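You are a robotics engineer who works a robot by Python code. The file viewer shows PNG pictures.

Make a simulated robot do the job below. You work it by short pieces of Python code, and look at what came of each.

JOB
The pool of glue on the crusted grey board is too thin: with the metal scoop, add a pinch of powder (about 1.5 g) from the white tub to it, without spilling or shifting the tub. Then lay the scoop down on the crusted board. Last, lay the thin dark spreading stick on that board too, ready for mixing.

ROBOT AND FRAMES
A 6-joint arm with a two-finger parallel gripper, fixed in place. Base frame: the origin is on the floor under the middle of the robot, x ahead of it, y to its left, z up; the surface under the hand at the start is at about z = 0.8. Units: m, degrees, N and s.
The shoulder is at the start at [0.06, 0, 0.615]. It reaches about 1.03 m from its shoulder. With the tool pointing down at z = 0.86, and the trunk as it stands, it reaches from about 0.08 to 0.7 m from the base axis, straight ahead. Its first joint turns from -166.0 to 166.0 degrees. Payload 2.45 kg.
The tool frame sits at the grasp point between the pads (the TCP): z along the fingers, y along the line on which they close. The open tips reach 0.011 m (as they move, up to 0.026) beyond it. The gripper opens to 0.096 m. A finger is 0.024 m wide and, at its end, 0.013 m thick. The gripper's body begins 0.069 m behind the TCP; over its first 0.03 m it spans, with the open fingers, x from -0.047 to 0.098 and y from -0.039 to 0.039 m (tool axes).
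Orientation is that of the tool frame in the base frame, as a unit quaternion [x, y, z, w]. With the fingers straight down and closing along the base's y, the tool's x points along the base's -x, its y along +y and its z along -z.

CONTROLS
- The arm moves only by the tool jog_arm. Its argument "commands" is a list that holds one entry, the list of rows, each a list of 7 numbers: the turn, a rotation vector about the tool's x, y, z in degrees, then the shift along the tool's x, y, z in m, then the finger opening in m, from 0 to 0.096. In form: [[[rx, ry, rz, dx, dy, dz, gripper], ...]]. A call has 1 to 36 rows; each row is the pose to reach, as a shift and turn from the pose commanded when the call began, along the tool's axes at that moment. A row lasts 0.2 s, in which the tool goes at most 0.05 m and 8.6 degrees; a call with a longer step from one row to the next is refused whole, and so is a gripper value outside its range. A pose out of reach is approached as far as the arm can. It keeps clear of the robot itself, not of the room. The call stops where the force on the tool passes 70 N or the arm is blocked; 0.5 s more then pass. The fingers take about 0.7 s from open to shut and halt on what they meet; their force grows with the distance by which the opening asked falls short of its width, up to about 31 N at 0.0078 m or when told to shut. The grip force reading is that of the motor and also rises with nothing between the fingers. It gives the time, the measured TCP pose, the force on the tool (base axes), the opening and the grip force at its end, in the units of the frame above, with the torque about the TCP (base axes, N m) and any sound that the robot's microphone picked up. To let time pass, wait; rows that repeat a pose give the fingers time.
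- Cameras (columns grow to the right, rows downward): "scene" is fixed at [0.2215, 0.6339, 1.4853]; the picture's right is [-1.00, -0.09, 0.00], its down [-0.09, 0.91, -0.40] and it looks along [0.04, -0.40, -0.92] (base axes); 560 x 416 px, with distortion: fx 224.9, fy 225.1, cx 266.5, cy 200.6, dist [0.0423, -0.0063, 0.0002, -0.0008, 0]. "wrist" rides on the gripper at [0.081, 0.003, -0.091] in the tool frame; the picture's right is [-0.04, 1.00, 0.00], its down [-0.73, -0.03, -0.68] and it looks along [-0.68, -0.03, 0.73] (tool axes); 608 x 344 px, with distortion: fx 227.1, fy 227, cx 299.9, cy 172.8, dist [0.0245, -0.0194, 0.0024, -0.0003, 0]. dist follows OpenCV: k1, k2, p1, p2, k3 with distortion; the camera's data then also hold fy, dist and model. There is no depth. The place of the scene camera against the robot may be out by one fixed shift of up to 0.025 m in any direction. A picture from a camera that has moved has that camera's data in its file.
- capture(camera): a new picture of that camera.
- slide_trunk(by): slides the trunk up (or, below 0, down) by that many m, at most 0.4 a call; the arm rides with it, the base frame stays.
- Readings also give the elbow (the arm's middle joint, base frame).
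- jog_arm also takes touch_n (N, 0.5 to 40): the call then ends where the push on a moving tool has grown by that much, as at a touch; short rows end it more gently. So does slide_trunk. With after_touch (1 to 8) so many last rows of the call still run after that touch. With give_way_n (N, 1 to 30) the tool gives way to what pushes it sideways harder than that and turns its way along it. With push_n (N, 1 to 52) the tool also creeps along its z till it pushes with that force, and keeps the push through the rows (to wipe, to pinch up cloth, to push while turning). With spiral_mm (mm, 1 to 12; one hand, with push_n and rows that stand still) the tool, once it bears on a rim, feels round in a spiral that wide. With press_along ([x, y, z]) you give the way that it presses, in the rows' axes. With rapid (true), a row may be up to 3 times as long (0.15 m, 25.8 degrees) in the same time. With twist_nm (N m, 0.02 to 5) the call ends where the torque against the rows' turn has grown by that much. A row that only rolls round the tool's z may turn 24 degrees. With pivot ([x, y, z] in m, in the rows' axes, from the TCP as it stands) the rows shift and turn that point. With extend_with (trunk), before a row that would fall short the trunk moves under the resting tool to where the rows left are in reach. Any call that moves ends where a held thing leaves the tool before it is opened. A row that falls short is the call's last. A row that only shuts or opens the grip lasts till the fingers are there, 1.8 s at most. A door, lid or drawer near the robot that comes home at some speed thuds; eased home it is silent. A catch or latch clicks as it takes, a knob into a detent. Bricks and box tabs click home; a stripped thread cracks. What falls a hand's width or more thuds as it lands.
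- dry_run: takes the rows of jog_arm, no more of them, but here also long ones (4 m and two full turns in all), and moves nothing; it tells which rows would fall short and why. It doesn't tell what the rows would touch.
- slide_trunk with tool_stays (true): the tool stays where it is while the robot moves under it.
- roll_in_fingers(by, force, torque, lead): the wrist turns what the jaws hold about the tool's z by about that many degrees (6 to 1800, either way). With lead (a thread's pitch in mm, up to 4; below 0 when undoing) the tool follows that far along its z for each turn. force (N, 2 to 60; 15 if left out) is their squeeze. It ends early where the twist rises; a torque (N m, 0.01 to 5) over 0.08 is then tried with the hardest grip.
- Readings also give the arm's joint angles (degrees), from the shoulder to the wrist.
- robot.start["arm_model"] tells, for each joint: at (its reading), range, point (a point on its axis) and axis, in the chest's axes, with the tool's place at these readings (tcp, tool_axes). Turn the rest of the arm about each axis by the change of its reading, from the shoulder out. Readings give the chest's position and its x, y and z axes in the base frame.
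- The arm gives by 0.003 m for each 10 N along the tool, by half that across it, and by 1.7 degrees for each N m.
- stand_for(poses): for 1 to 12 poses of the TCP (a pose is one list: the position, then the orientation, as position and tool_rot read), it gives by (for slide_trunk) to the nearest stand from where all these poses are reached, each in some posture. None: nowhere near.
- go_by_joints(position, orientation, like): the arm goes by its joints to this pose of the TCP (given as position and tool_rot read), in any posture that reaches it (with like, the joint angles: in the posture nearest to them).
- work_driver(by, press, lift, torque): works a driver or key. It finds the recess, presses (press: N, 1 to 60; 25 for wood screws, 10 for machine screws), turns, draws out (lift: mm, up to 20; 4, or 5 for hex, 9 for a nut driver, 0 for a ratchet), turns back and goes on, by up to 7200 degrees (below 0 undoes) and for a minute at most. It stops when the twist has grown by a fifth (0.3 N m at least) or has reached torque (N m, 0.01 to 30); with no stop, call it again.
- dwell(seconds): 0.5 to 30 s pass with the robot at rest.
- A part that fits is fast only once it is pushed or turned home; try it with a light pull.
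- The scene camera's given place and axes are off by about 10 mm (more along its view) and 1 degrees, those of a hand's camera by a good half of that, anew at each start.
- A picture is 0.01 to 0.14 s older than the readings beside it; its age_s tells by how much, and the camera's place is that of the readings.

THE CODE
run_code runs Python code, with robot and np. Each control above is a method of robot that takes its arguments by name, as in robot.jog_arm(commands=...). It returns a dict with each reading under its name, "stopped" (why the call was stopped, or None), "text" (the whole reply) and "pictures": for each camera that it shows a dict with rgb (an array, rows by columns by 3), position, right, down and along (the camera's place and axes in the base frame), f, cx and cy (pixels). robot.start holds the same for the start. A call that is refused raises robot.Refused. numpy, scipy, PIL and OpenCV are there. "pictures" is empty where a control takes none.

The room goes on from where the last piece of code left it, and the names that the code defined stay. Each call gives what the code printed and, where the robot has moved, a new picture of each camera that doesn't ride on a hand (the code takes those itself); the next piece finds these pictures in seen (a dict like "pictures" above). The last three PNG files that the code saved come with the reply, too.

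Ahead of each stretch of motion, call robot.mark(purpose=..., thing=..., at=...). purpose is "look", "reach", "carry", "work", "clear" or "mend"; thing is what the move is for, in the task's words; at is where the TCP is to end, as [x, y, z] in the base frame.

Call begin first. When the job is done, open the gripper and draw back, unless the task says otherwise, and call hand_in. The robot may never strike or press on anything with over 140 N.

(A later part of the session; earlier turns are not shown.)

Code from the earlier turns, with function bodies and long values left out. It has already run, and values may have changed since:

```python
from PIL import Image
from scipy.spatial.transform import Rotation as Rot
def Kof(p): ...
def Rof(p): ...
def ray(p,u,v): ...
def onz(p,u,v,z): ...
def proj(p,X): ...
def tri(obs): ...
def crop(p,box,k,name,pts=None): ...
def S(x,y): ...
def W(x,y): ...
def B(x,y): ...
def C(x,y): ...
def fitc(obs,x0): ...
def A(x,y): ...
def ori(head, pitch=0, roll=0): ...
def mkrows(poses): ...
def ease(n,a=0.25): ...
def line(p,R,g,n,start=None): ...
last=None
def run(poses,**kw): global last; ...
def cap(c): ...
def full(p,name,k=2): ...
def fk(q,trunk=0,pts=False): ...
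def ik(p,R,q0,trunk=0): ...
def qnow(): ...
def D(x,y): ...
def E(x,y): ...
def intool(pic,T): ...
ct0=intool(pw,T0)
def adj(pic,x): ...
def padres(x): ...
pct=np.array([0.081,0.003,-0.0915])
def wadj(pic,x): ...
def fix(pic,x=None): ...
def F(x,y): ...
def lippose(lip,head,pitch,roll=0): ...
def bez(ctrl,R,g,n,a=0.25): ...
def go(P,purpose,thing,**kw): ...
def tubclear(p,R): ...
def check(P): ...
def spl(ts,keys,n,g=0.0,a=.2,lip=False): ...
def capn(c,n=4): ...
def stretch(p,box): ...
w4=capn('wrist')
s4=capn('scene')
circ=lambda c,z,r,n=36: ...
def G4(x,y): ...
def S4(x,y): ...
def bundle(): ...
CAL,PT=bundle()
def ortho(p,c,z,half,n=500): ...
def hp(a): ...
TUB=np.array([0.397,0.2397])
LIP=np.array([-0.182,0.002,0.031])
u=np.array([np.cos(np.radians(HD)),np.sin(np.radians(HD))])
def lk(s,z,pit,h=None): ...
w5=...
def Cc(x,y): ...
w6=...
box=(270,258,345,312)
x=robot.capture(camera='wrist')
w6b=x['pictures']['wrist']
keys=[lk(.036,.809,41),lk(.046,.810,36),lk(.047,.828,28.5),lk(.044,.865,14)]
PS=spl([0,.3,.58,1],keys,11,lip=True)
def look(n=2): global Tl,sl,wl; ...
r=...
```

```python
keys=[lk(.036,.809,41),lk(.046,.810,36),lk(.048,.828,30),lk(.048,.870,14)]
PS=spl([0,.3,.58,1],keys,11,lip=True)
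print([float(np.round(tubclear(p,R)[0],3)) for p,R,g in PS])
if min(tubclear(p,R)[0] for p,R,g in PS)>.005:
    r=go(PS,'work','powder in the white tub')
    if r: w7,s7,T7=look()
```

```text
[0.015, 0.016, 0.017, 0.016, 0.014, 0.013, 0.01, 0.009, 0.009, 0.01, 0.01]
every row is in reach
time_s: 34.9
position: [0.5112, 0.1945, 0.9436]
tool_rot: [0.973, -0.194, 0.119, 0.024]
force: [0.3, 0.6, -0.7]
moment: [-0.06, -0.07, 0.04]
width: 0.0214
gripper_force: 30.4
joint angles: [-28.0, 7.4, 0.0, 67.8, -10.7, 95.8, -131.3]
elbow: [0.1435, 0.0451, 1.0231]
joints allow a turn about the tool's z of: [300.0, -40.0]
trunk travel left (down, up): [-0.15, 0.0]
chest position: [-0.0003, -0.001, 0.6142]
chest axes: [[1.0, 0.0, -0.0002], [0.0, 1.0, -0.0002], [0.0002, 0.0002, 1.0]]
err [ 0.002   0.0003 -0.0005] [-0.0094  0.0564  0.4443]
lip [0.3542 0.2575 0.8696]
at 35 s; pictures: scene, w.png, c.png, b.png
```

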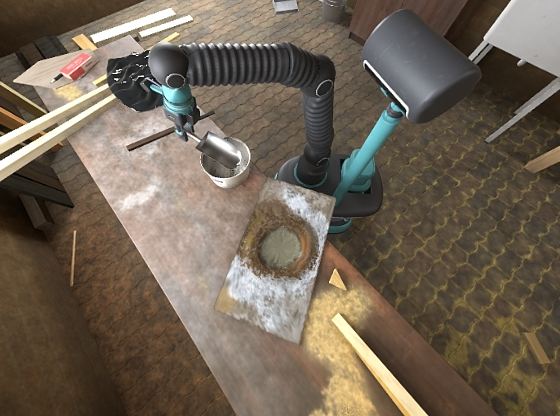

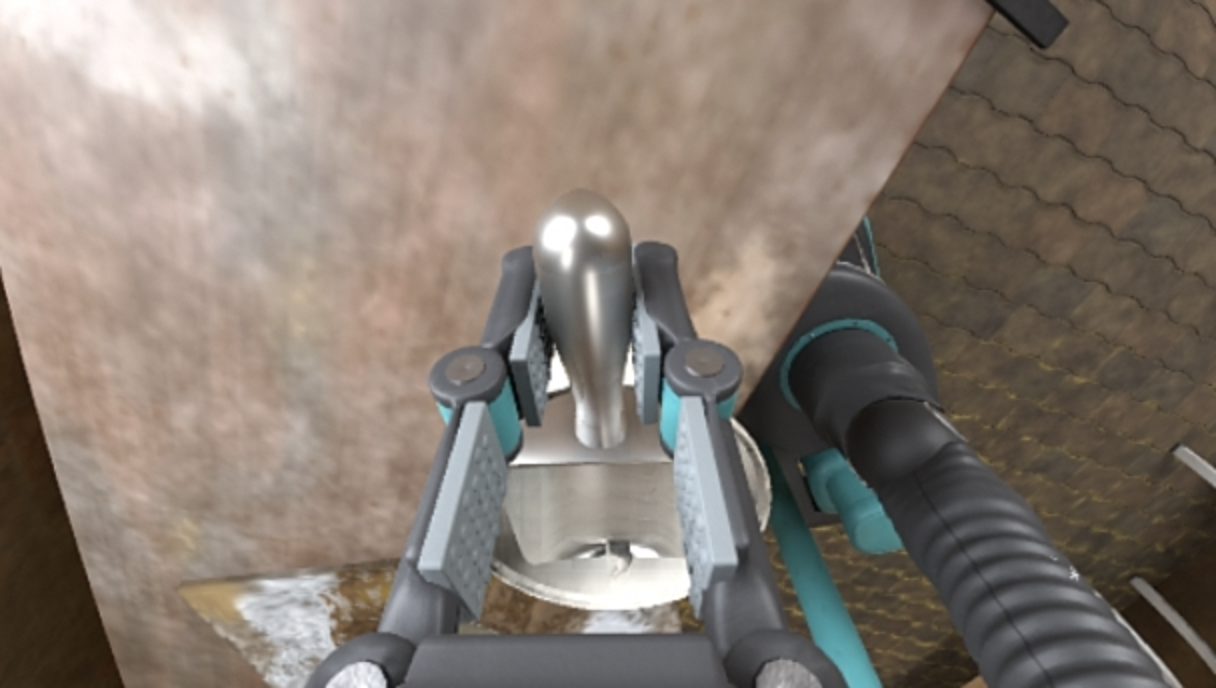

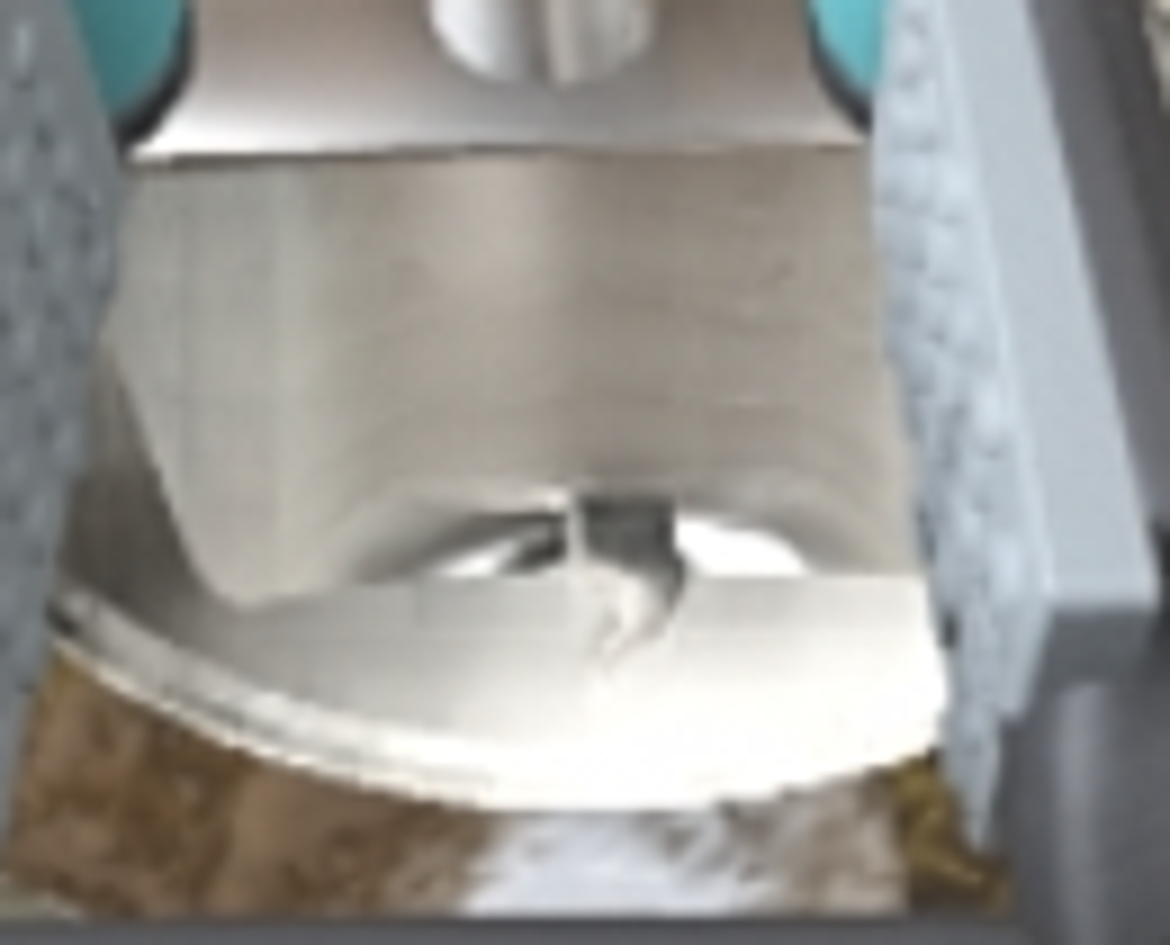

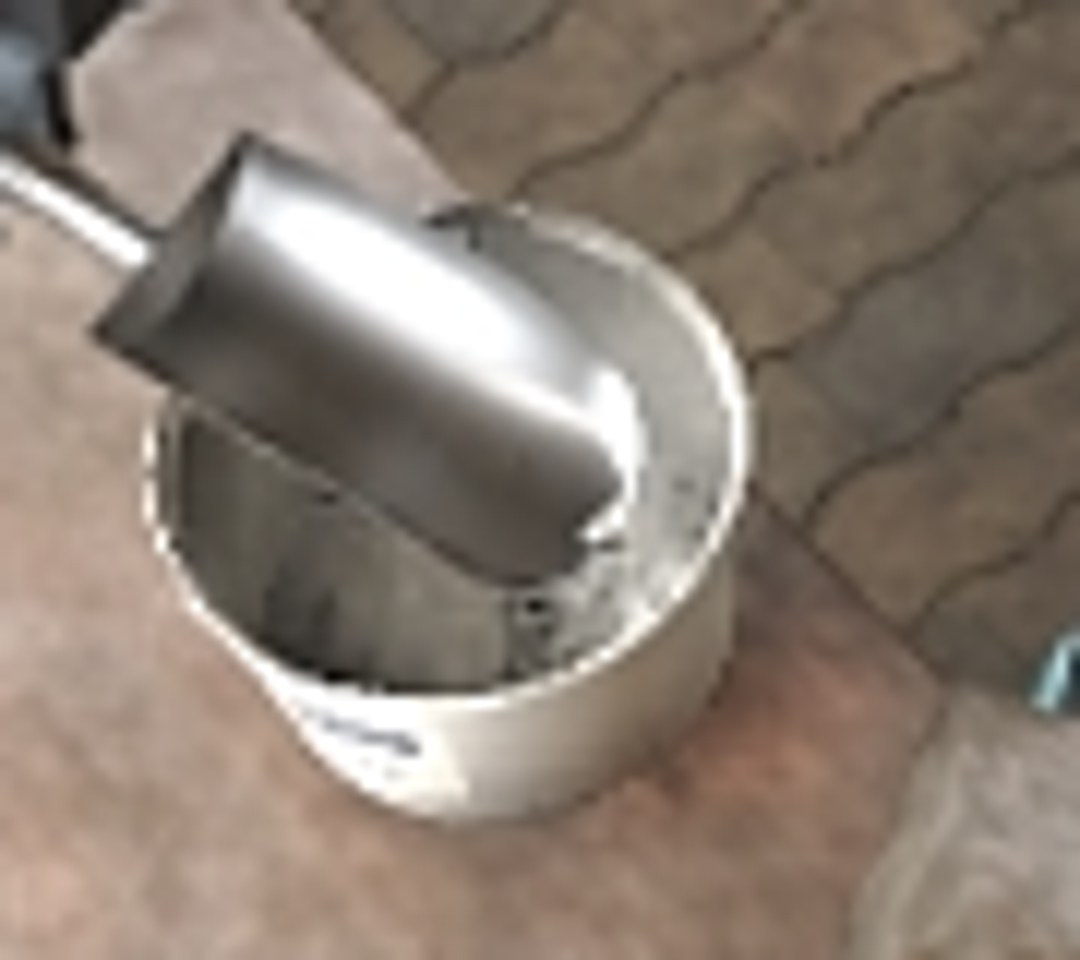

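```python
w7=capn('wrist',8); s7=capn('scene',8)
box=(285,258,335,300)
crop(stretch(w7,box),box,22,'a.png')
L=T7[0]+T7[1].apply(LIP); u_,v_=proj(fix(s7),L)[0].astype(int); print(u_,v_)
b2=(u_-16,v_-16,u_+16,v_+16)
crop(fix(stretch(s7,b2)),b2,30,'b.png',[T7[0]+T7[1].apply(LIP+[a,b,0]) for a in(0,.01,.02) for b in (-.01,0,.01)])
```

```text
238 165
at 35 s; pictures: a.png, b.png
```

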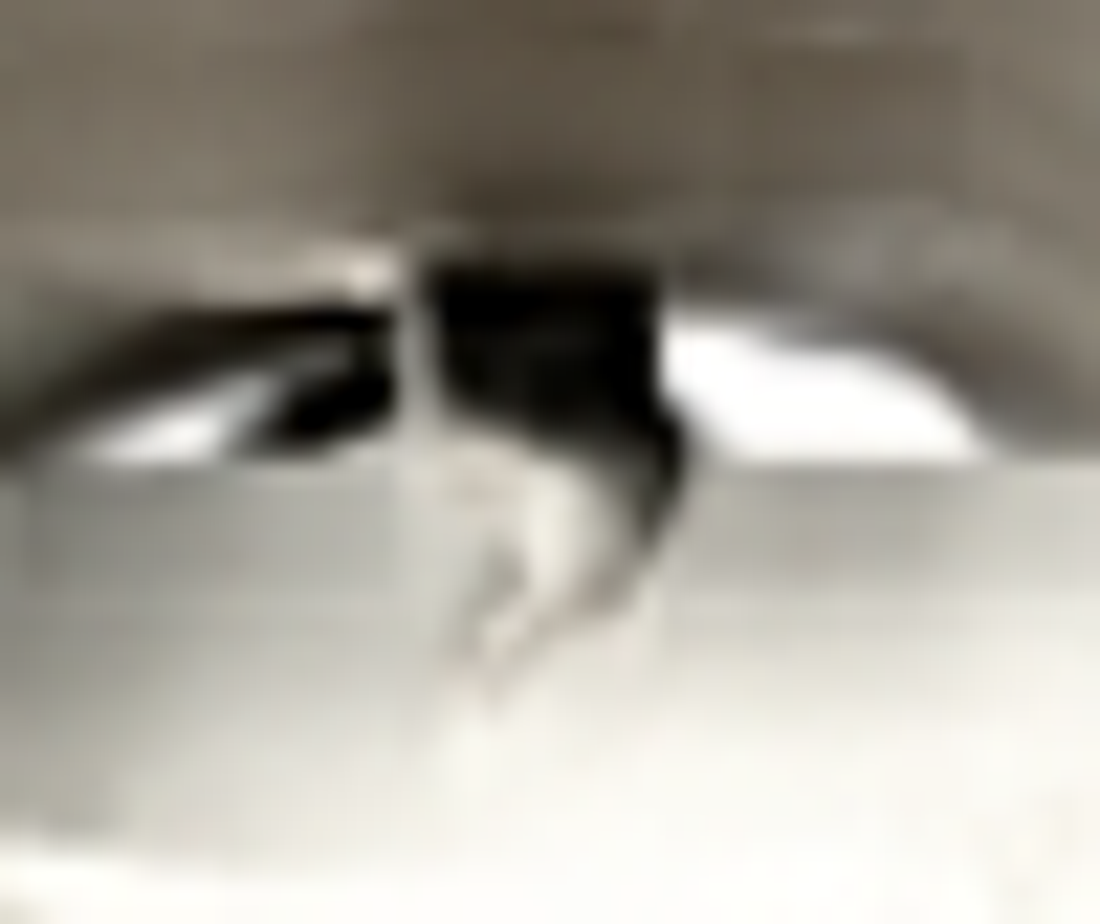

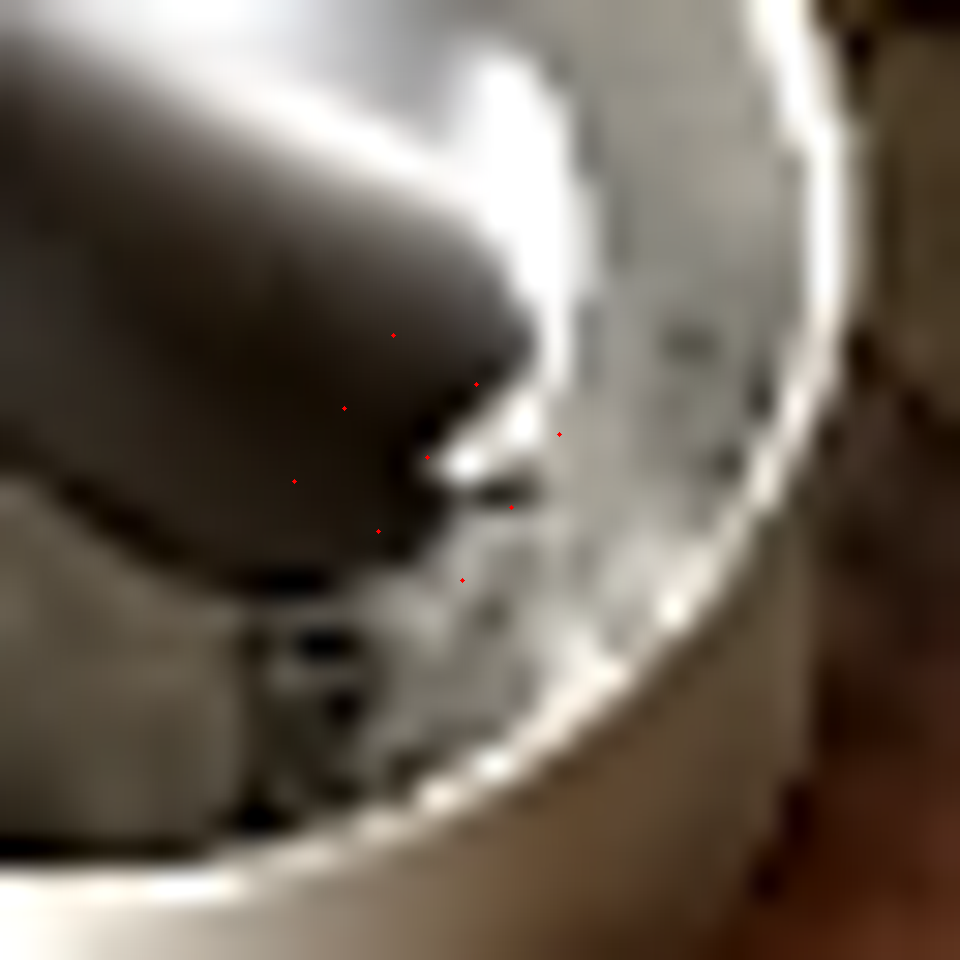

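```python
keys=[lk(.048,.870,14),lk(.046,.895,4),lk(.042,.918,-4)]
PS=spl([0,.5,1],keys,7,lip=True)
print([float(np.round(tubclear(p,R)[0],3)) for p,R,g in PS])
if min(tubclear(p,R)[0] for p,R,g in PS)>.005:
    r=go(PS,'carry','powder in the metal scoop')
    if r: w8,s8,T8=look()
```

```text
[0.01, 0.012, 0.013, 0.014, 0.016, 0.018, 0.019]
every row is in reach
time_s: 37.0
position: [0.5299, 0.1854, 0.9359]
tool_rot: [0.98, -0.197, -0.036, -0.007]
force: [0.5, -0.9, -1.0]
moment: [-0.02, -0.1, 0.0]
width: 0.0214
gripper_force: 30.5
joint angles: [-20.4, 17.6, 0.0, 54.3, 3.1, 111.2, -135.9]
elbow: [0.2157, 0.0557, 0.999]
joints allow a turn about the tool's z of: [300.0, -30.0]
trunk travel left (down, up): [-0.15, 0.0]
chest position: [-0.0004, -0.001, 0.6142]
chest axes: [[1.0, 0.0, -0.0001], [0.0, 1.0, -0.0002], [0.0001, 0.0002, 1.0]]
err [ 0.0017 -0.0008 -0.0003] [0.0541 0.1967 0.2687]
lip [0.3596 0.2546 0.9183]
at 37 s; pictures: scene, w.png, c.png, b.png
```

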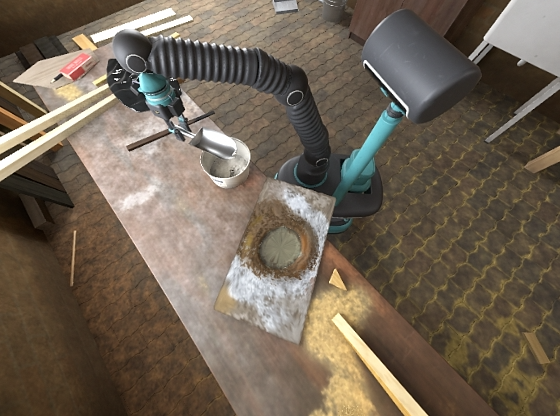

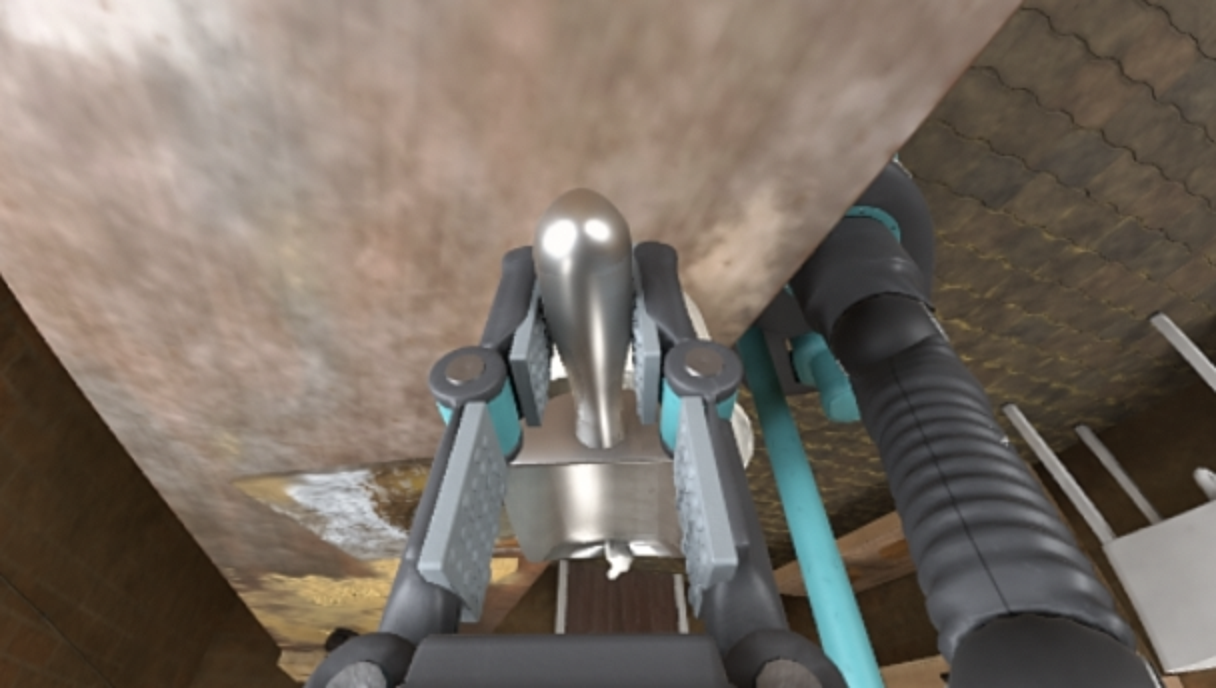

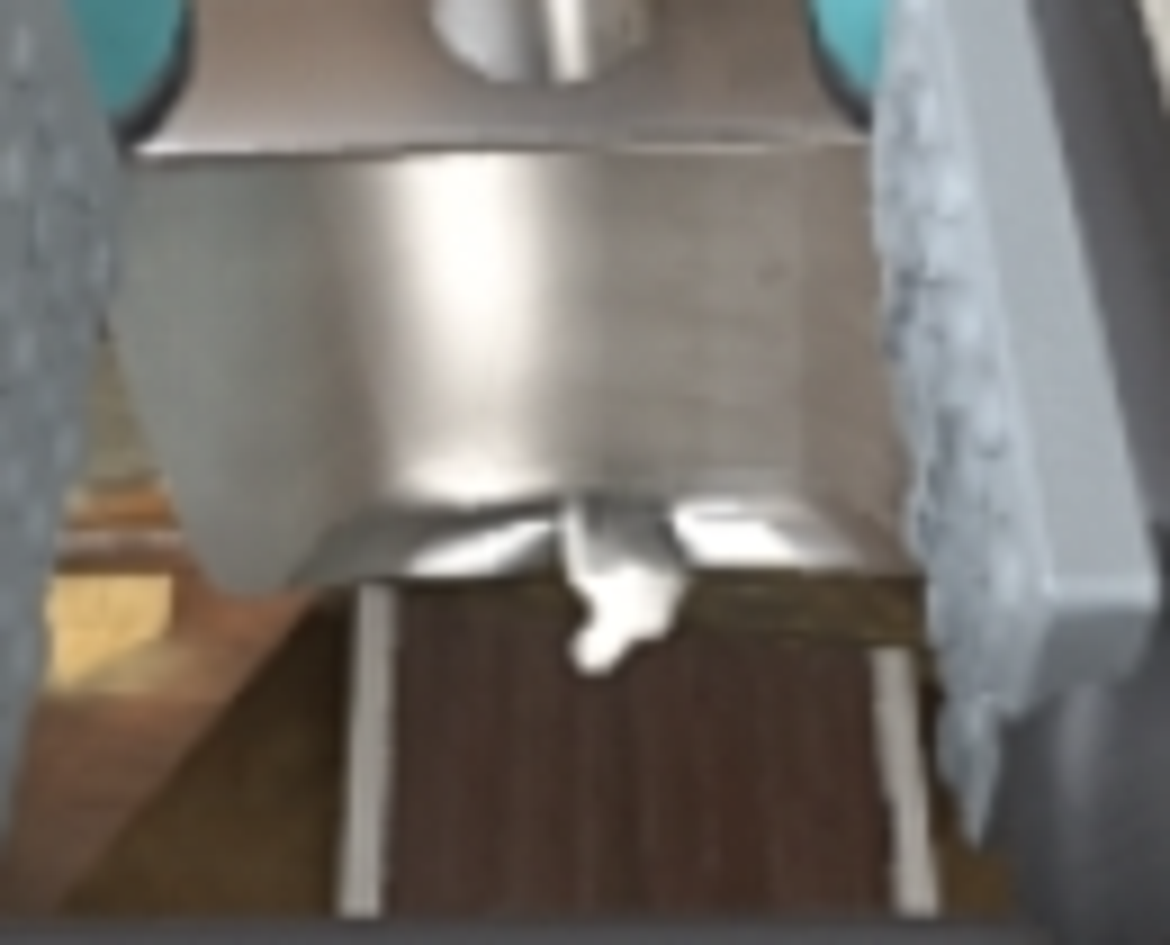

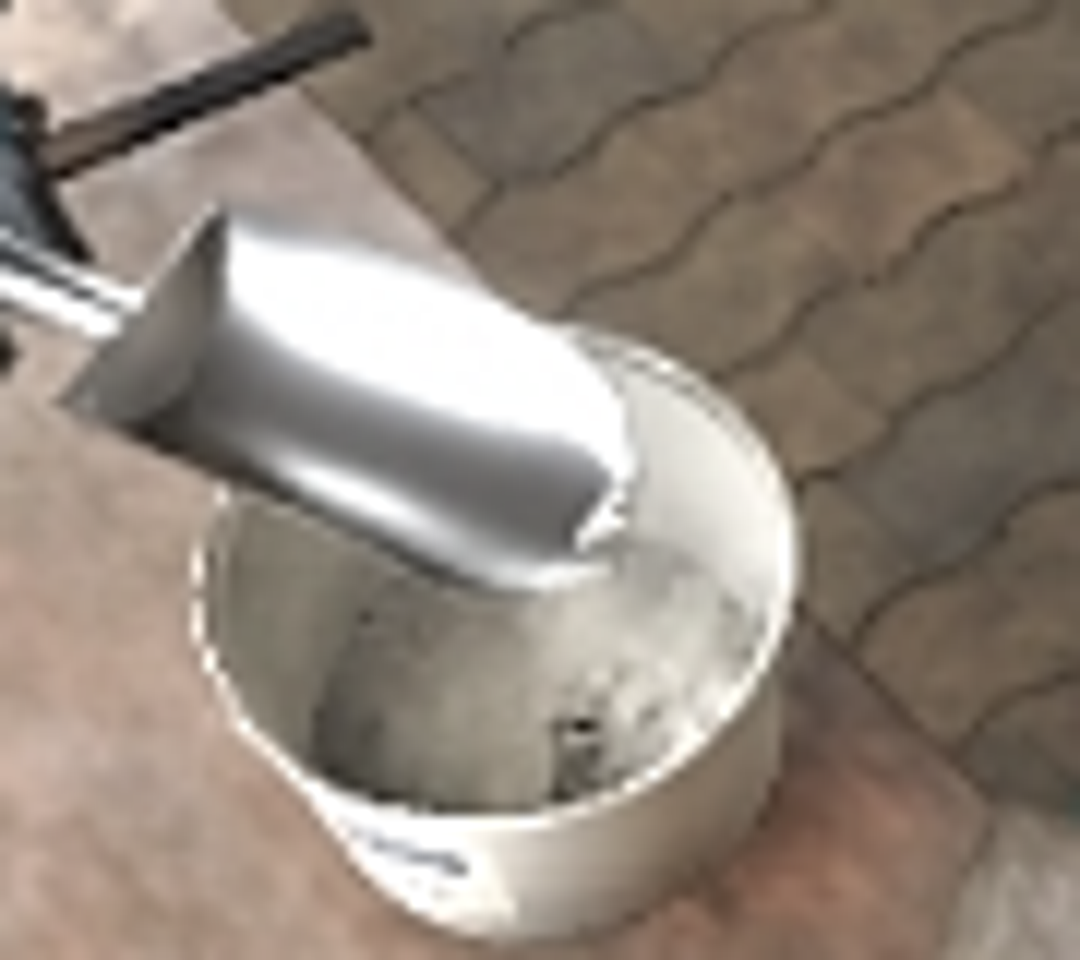

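```python
w8=capn('wrist',10); s8=capn('scene',10)
box=(290,260,330,296)
crop(w8,box,26,'a.png')
L=T8[0]+T8[1].apply(LIP); u_,v_=proj(fix(s8),L)[0].astype(int); print(u_,v_)
b2=(u_-14,v_-14,u_+14,v_+14)
crop(fix(s8),b2,32,'b.png',[T8[0]+T8[1].apply(LIP+[a,b,0]) for a in(0,.01,.02) for b in (-.01,0,.01)])
b3=(208,158,254,188)
crop(fix(stretch(s8,b3)),b3,26,'c.png',[[*(TUB+u*s),.815] for s in (0,.01,.02,.03,.04,.05,.06)])
ct=adj(ct0,CAL[:6]); ct['position']=pct+CAL[:3]
for X in ([-.182,.002,.031],[-.172,.002,.033],[-.162,.002,.033],[-.15,.002,.033],[-.177,.002,.021],[-.177,.012,.021]): print(X,(proj(ct,X)[0]+.5-box[:2])*26)
```

```text
234 155
[-0.182, 0.002, 0.031] [438.8708 351.4698]
[-0.172, 0.002, 0.033] [432.675  198.1013]
[-0.162, 0.002, 0.033] [427.1115  85.896 ]
[-0.15, 0.002, 0.033] [420.0137 -57.2102]
[-0.177, 0.002, 0.021] [441.0463 544.901 ]
[-0.177, 0.012, 0.021] [685.7615 541.1615]
at 37 s; pictures: a.png, b.png, c.png
```

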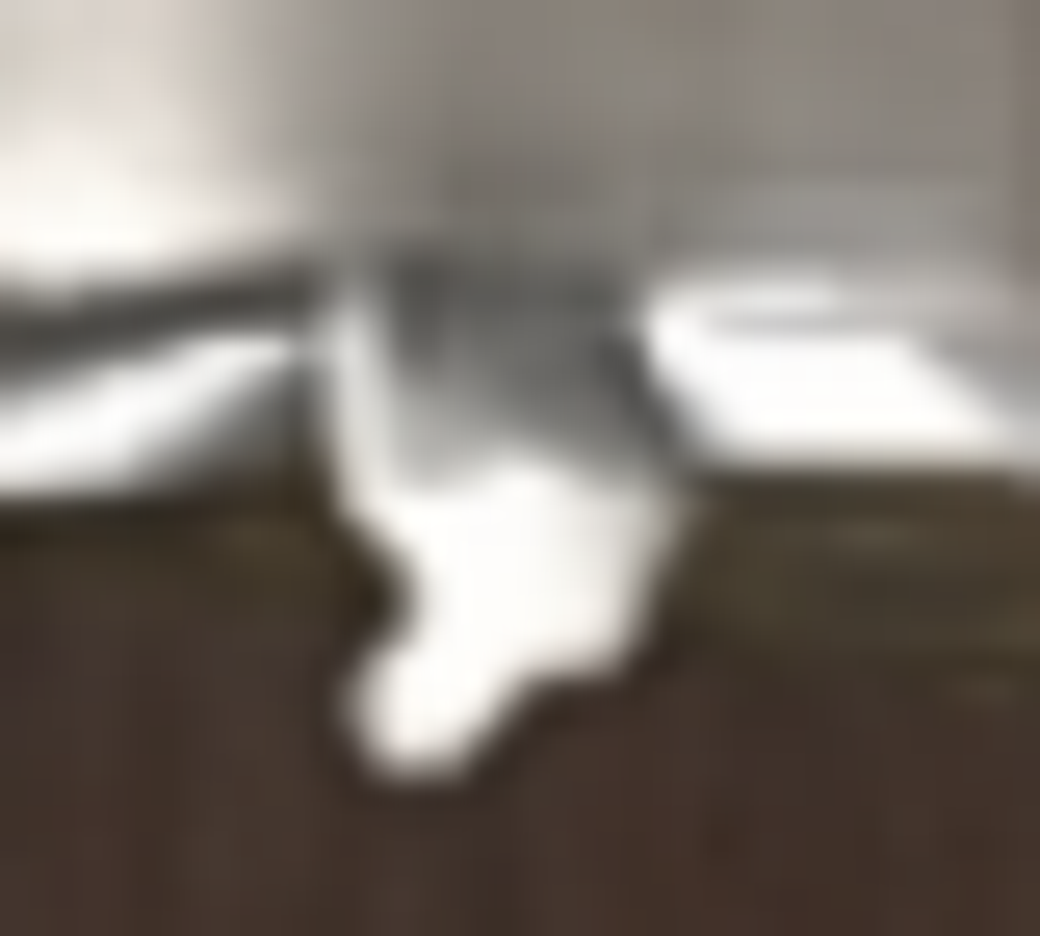

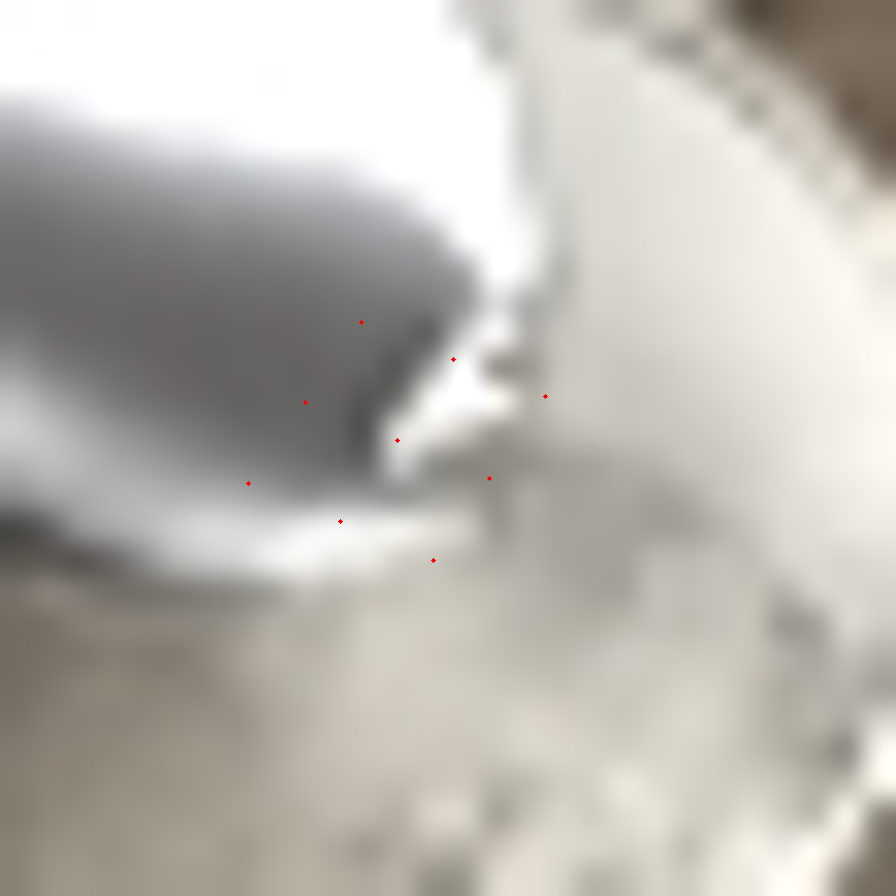

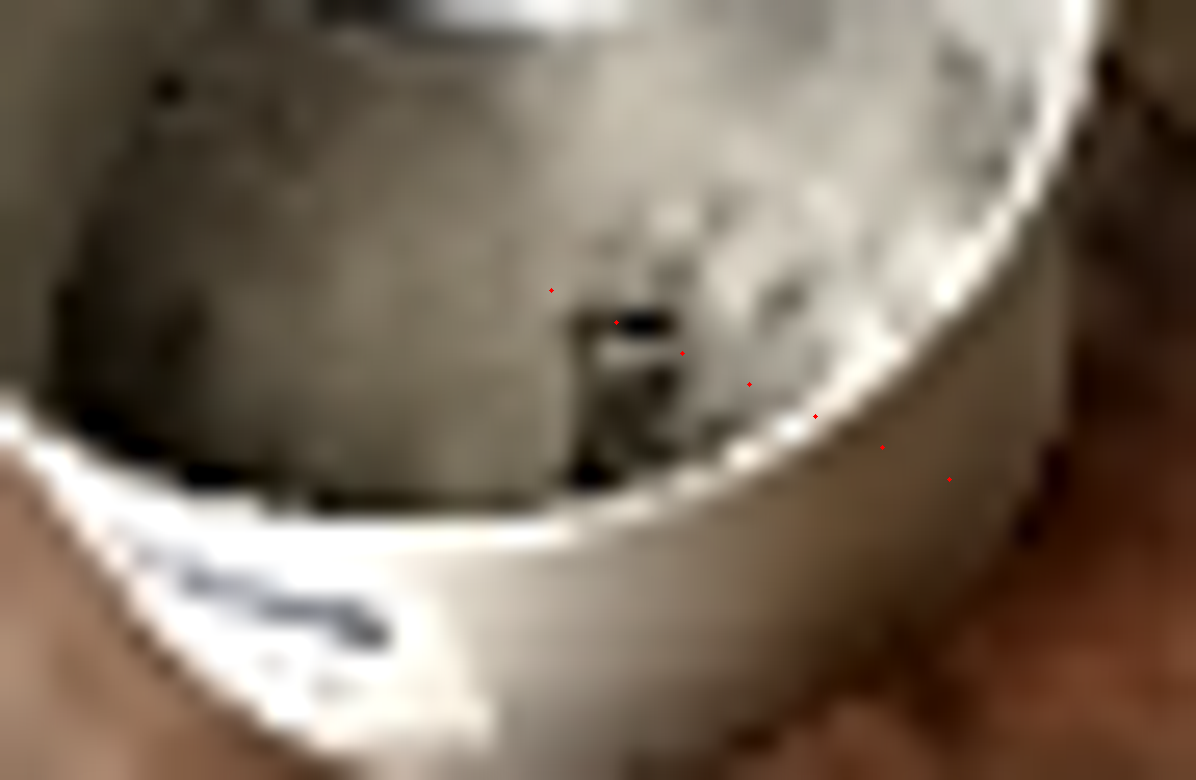

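```python
keys=[lk(.042,.918,-4),lk(.044,.870,16),lk(.039,.830,32),lk(.040,.811,37.5),lk(.047,.8075,36),lk(.054,.809,33.5),lk(.054,.828,27.5),lk(.052,.872,12.5),lk(.047,.898,3)]
PS=spl([0,.17,.33,.43,.51,.59,.70,.88,1],keys,28,lip=True,a=.12)
print([float(np.round(tubclear(p,R)[0],3)) for p,R,g in PS])
if min(tubclear(p,R)[0] for p,R,g in PS)>.005:
    r=go(PS,'work','powder in the white tub')
    if r: w9,s9,T9=look()
```

```text
[0.018, 0.018, 0.017, 0.015, 0.014, 0.013, 0.013, 0.012, 0.01, 0.009, 0.01, 0.013, 0.014, 0.016, 0.014, 0.012, 0.012, 0.014, 0.015, 0.012, 0.01, 0.009, 0.009, 0.01, 0.012, 0.013, 0.014, 0.014]
every row is in reach
time_s: 43.1
position: [0.5206, 0.1888, 0.9384]
tool_rot: [0.98, -0.196, 0.024, 0.004]
force: [1.0, 1.0, -1.1]
moment: [-0.02, -0.06, 0.0]
width: 0.0214
gripper_force: 30.1
joint angles: [-23.2, 13.3, 0.0, 59.9, -2.0, 104.9, -134.7]
elbow: [0.1863, 0.0528, 1.0076]
joints allow a turn about the tool's z of: [300.0, -30.0]
trunk travel left (down, up): [-0.15, 0.0]
chest position: [-0.0003, -0.001, 0.6142]
chest axes: [[1.0, 0.0, -0.0001], [0.0, 1.0, -0.0002], [0.0001, 0.0002, 1.0]]
err [ 0.0003 -0.0007 -0.0001] [0.1651 0.1608 0.3825]
lip [0.3534 0.2563 0.8986]
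at 43 s; pictures: scene, w.png, c.png, b.png
```

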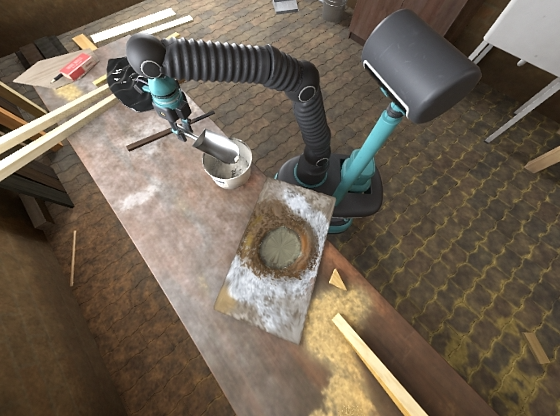

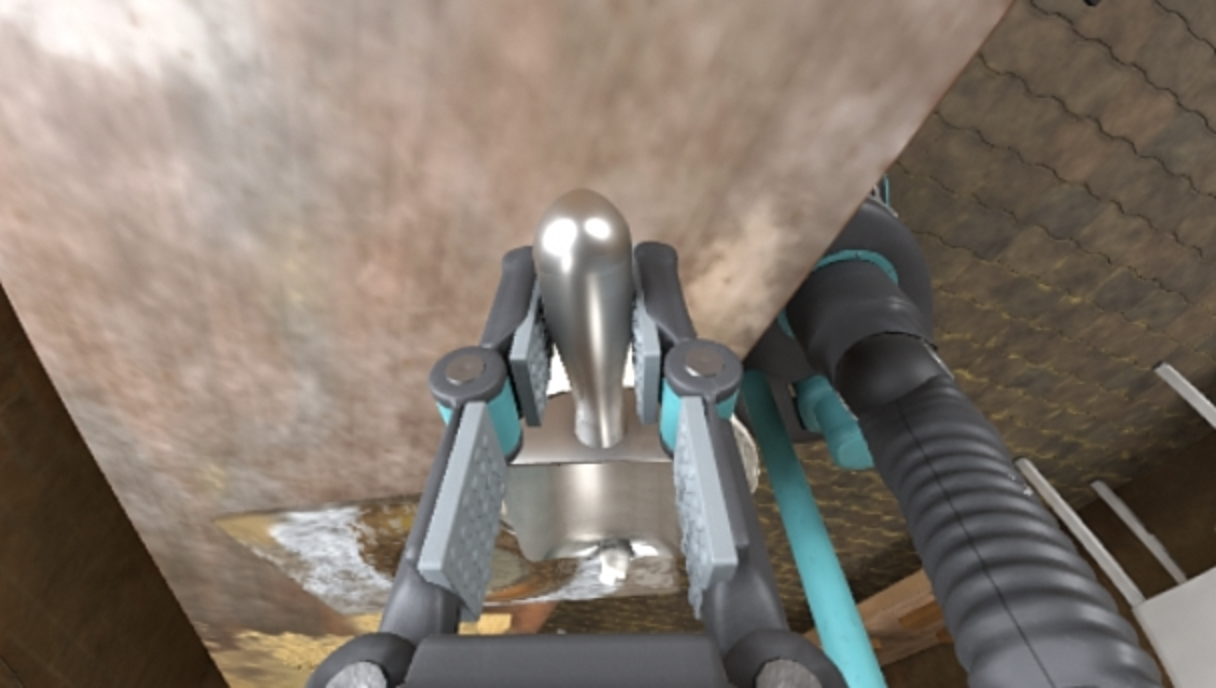

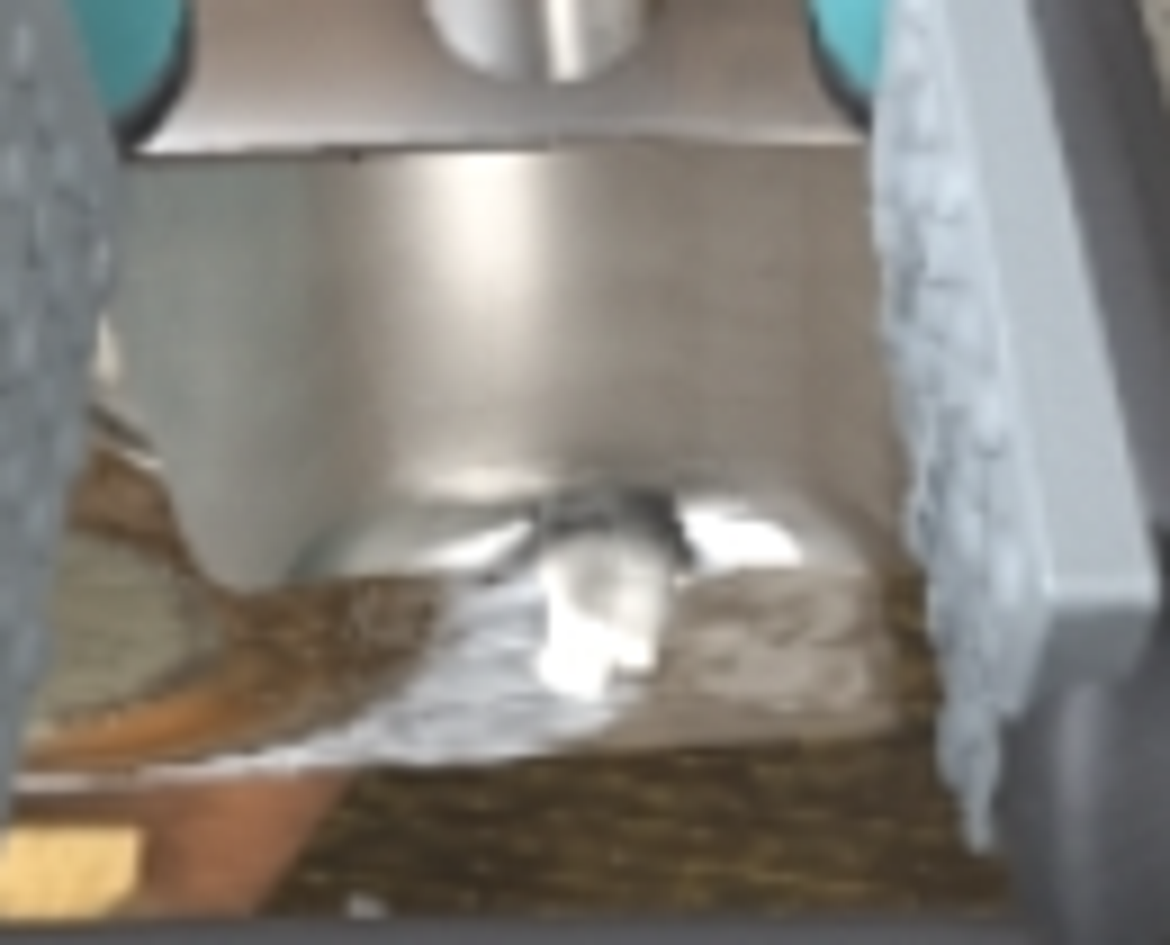

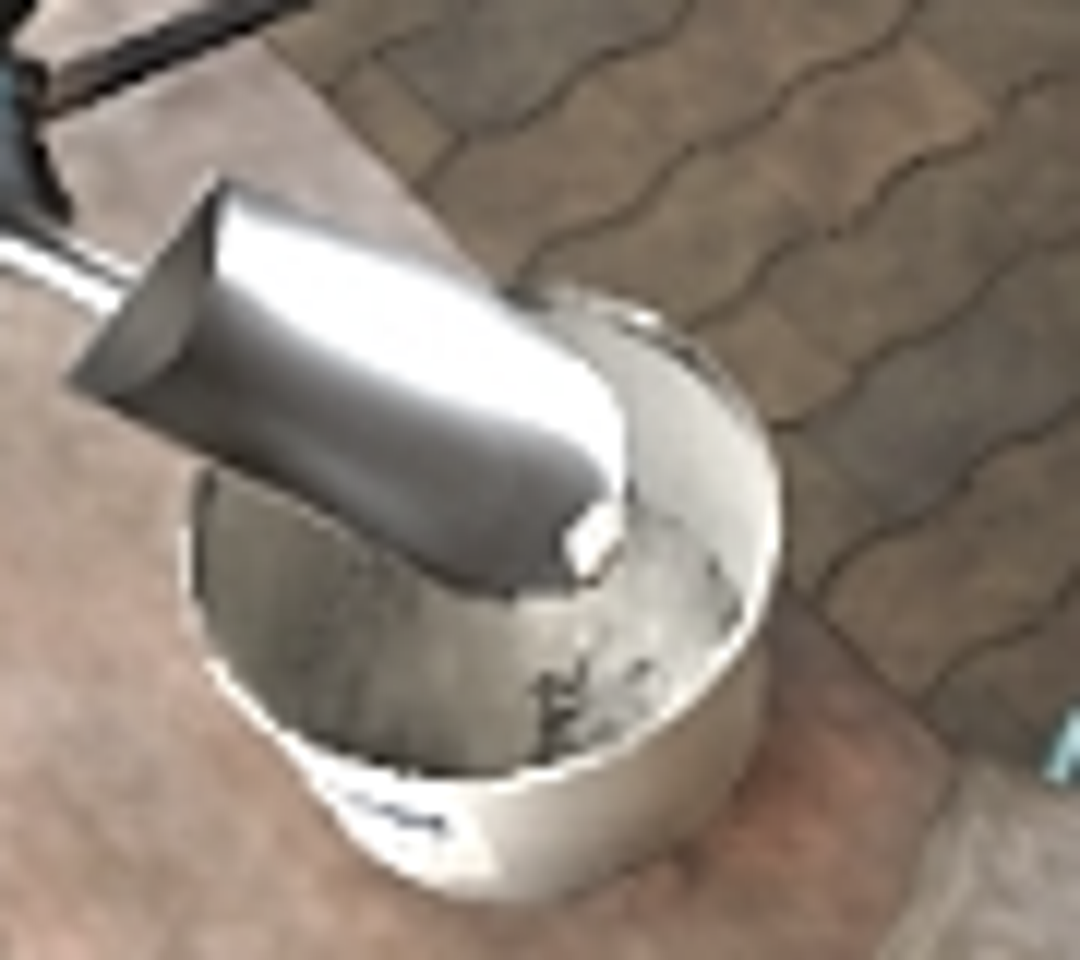

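```python
w9=capn('wrist',10); s9=capn('scene',10)
box=(290,260,330,296)
crop(w9,box,26,'a.png')
L=T9[0]+T9[1].apply(LIP); u_,v_=proj(fix(s9),L)[0].astype(int)
b2=(u_-14,v_-14,u_+14,v_+14)
crop(fix(s9),b2,32,'b.png',[T9[0]+T9[1].apply(LIP+[a,b,0]) for a in(0,.01,.02) for b in (-.01,0,.01)])
pts=circ(TUB,.8864,.0767)+circ(TUB,.8028,.0656)
crop(fix(s8),(192,130,262,196),11,'t1.png',pts); crop(fix(s9),(192,130,262,196),11,'t2.png',pts)
im=np.hstack([np.array(Image.open('t1.png')),np.array(Image.open('t2.png'))]); import os; os.remove('t1.png'); os.remove('t2.png')
Image.fromarray(im).save('c.png')
```

```text
at 43 s; pictures: a.png, b.png, c.png
```

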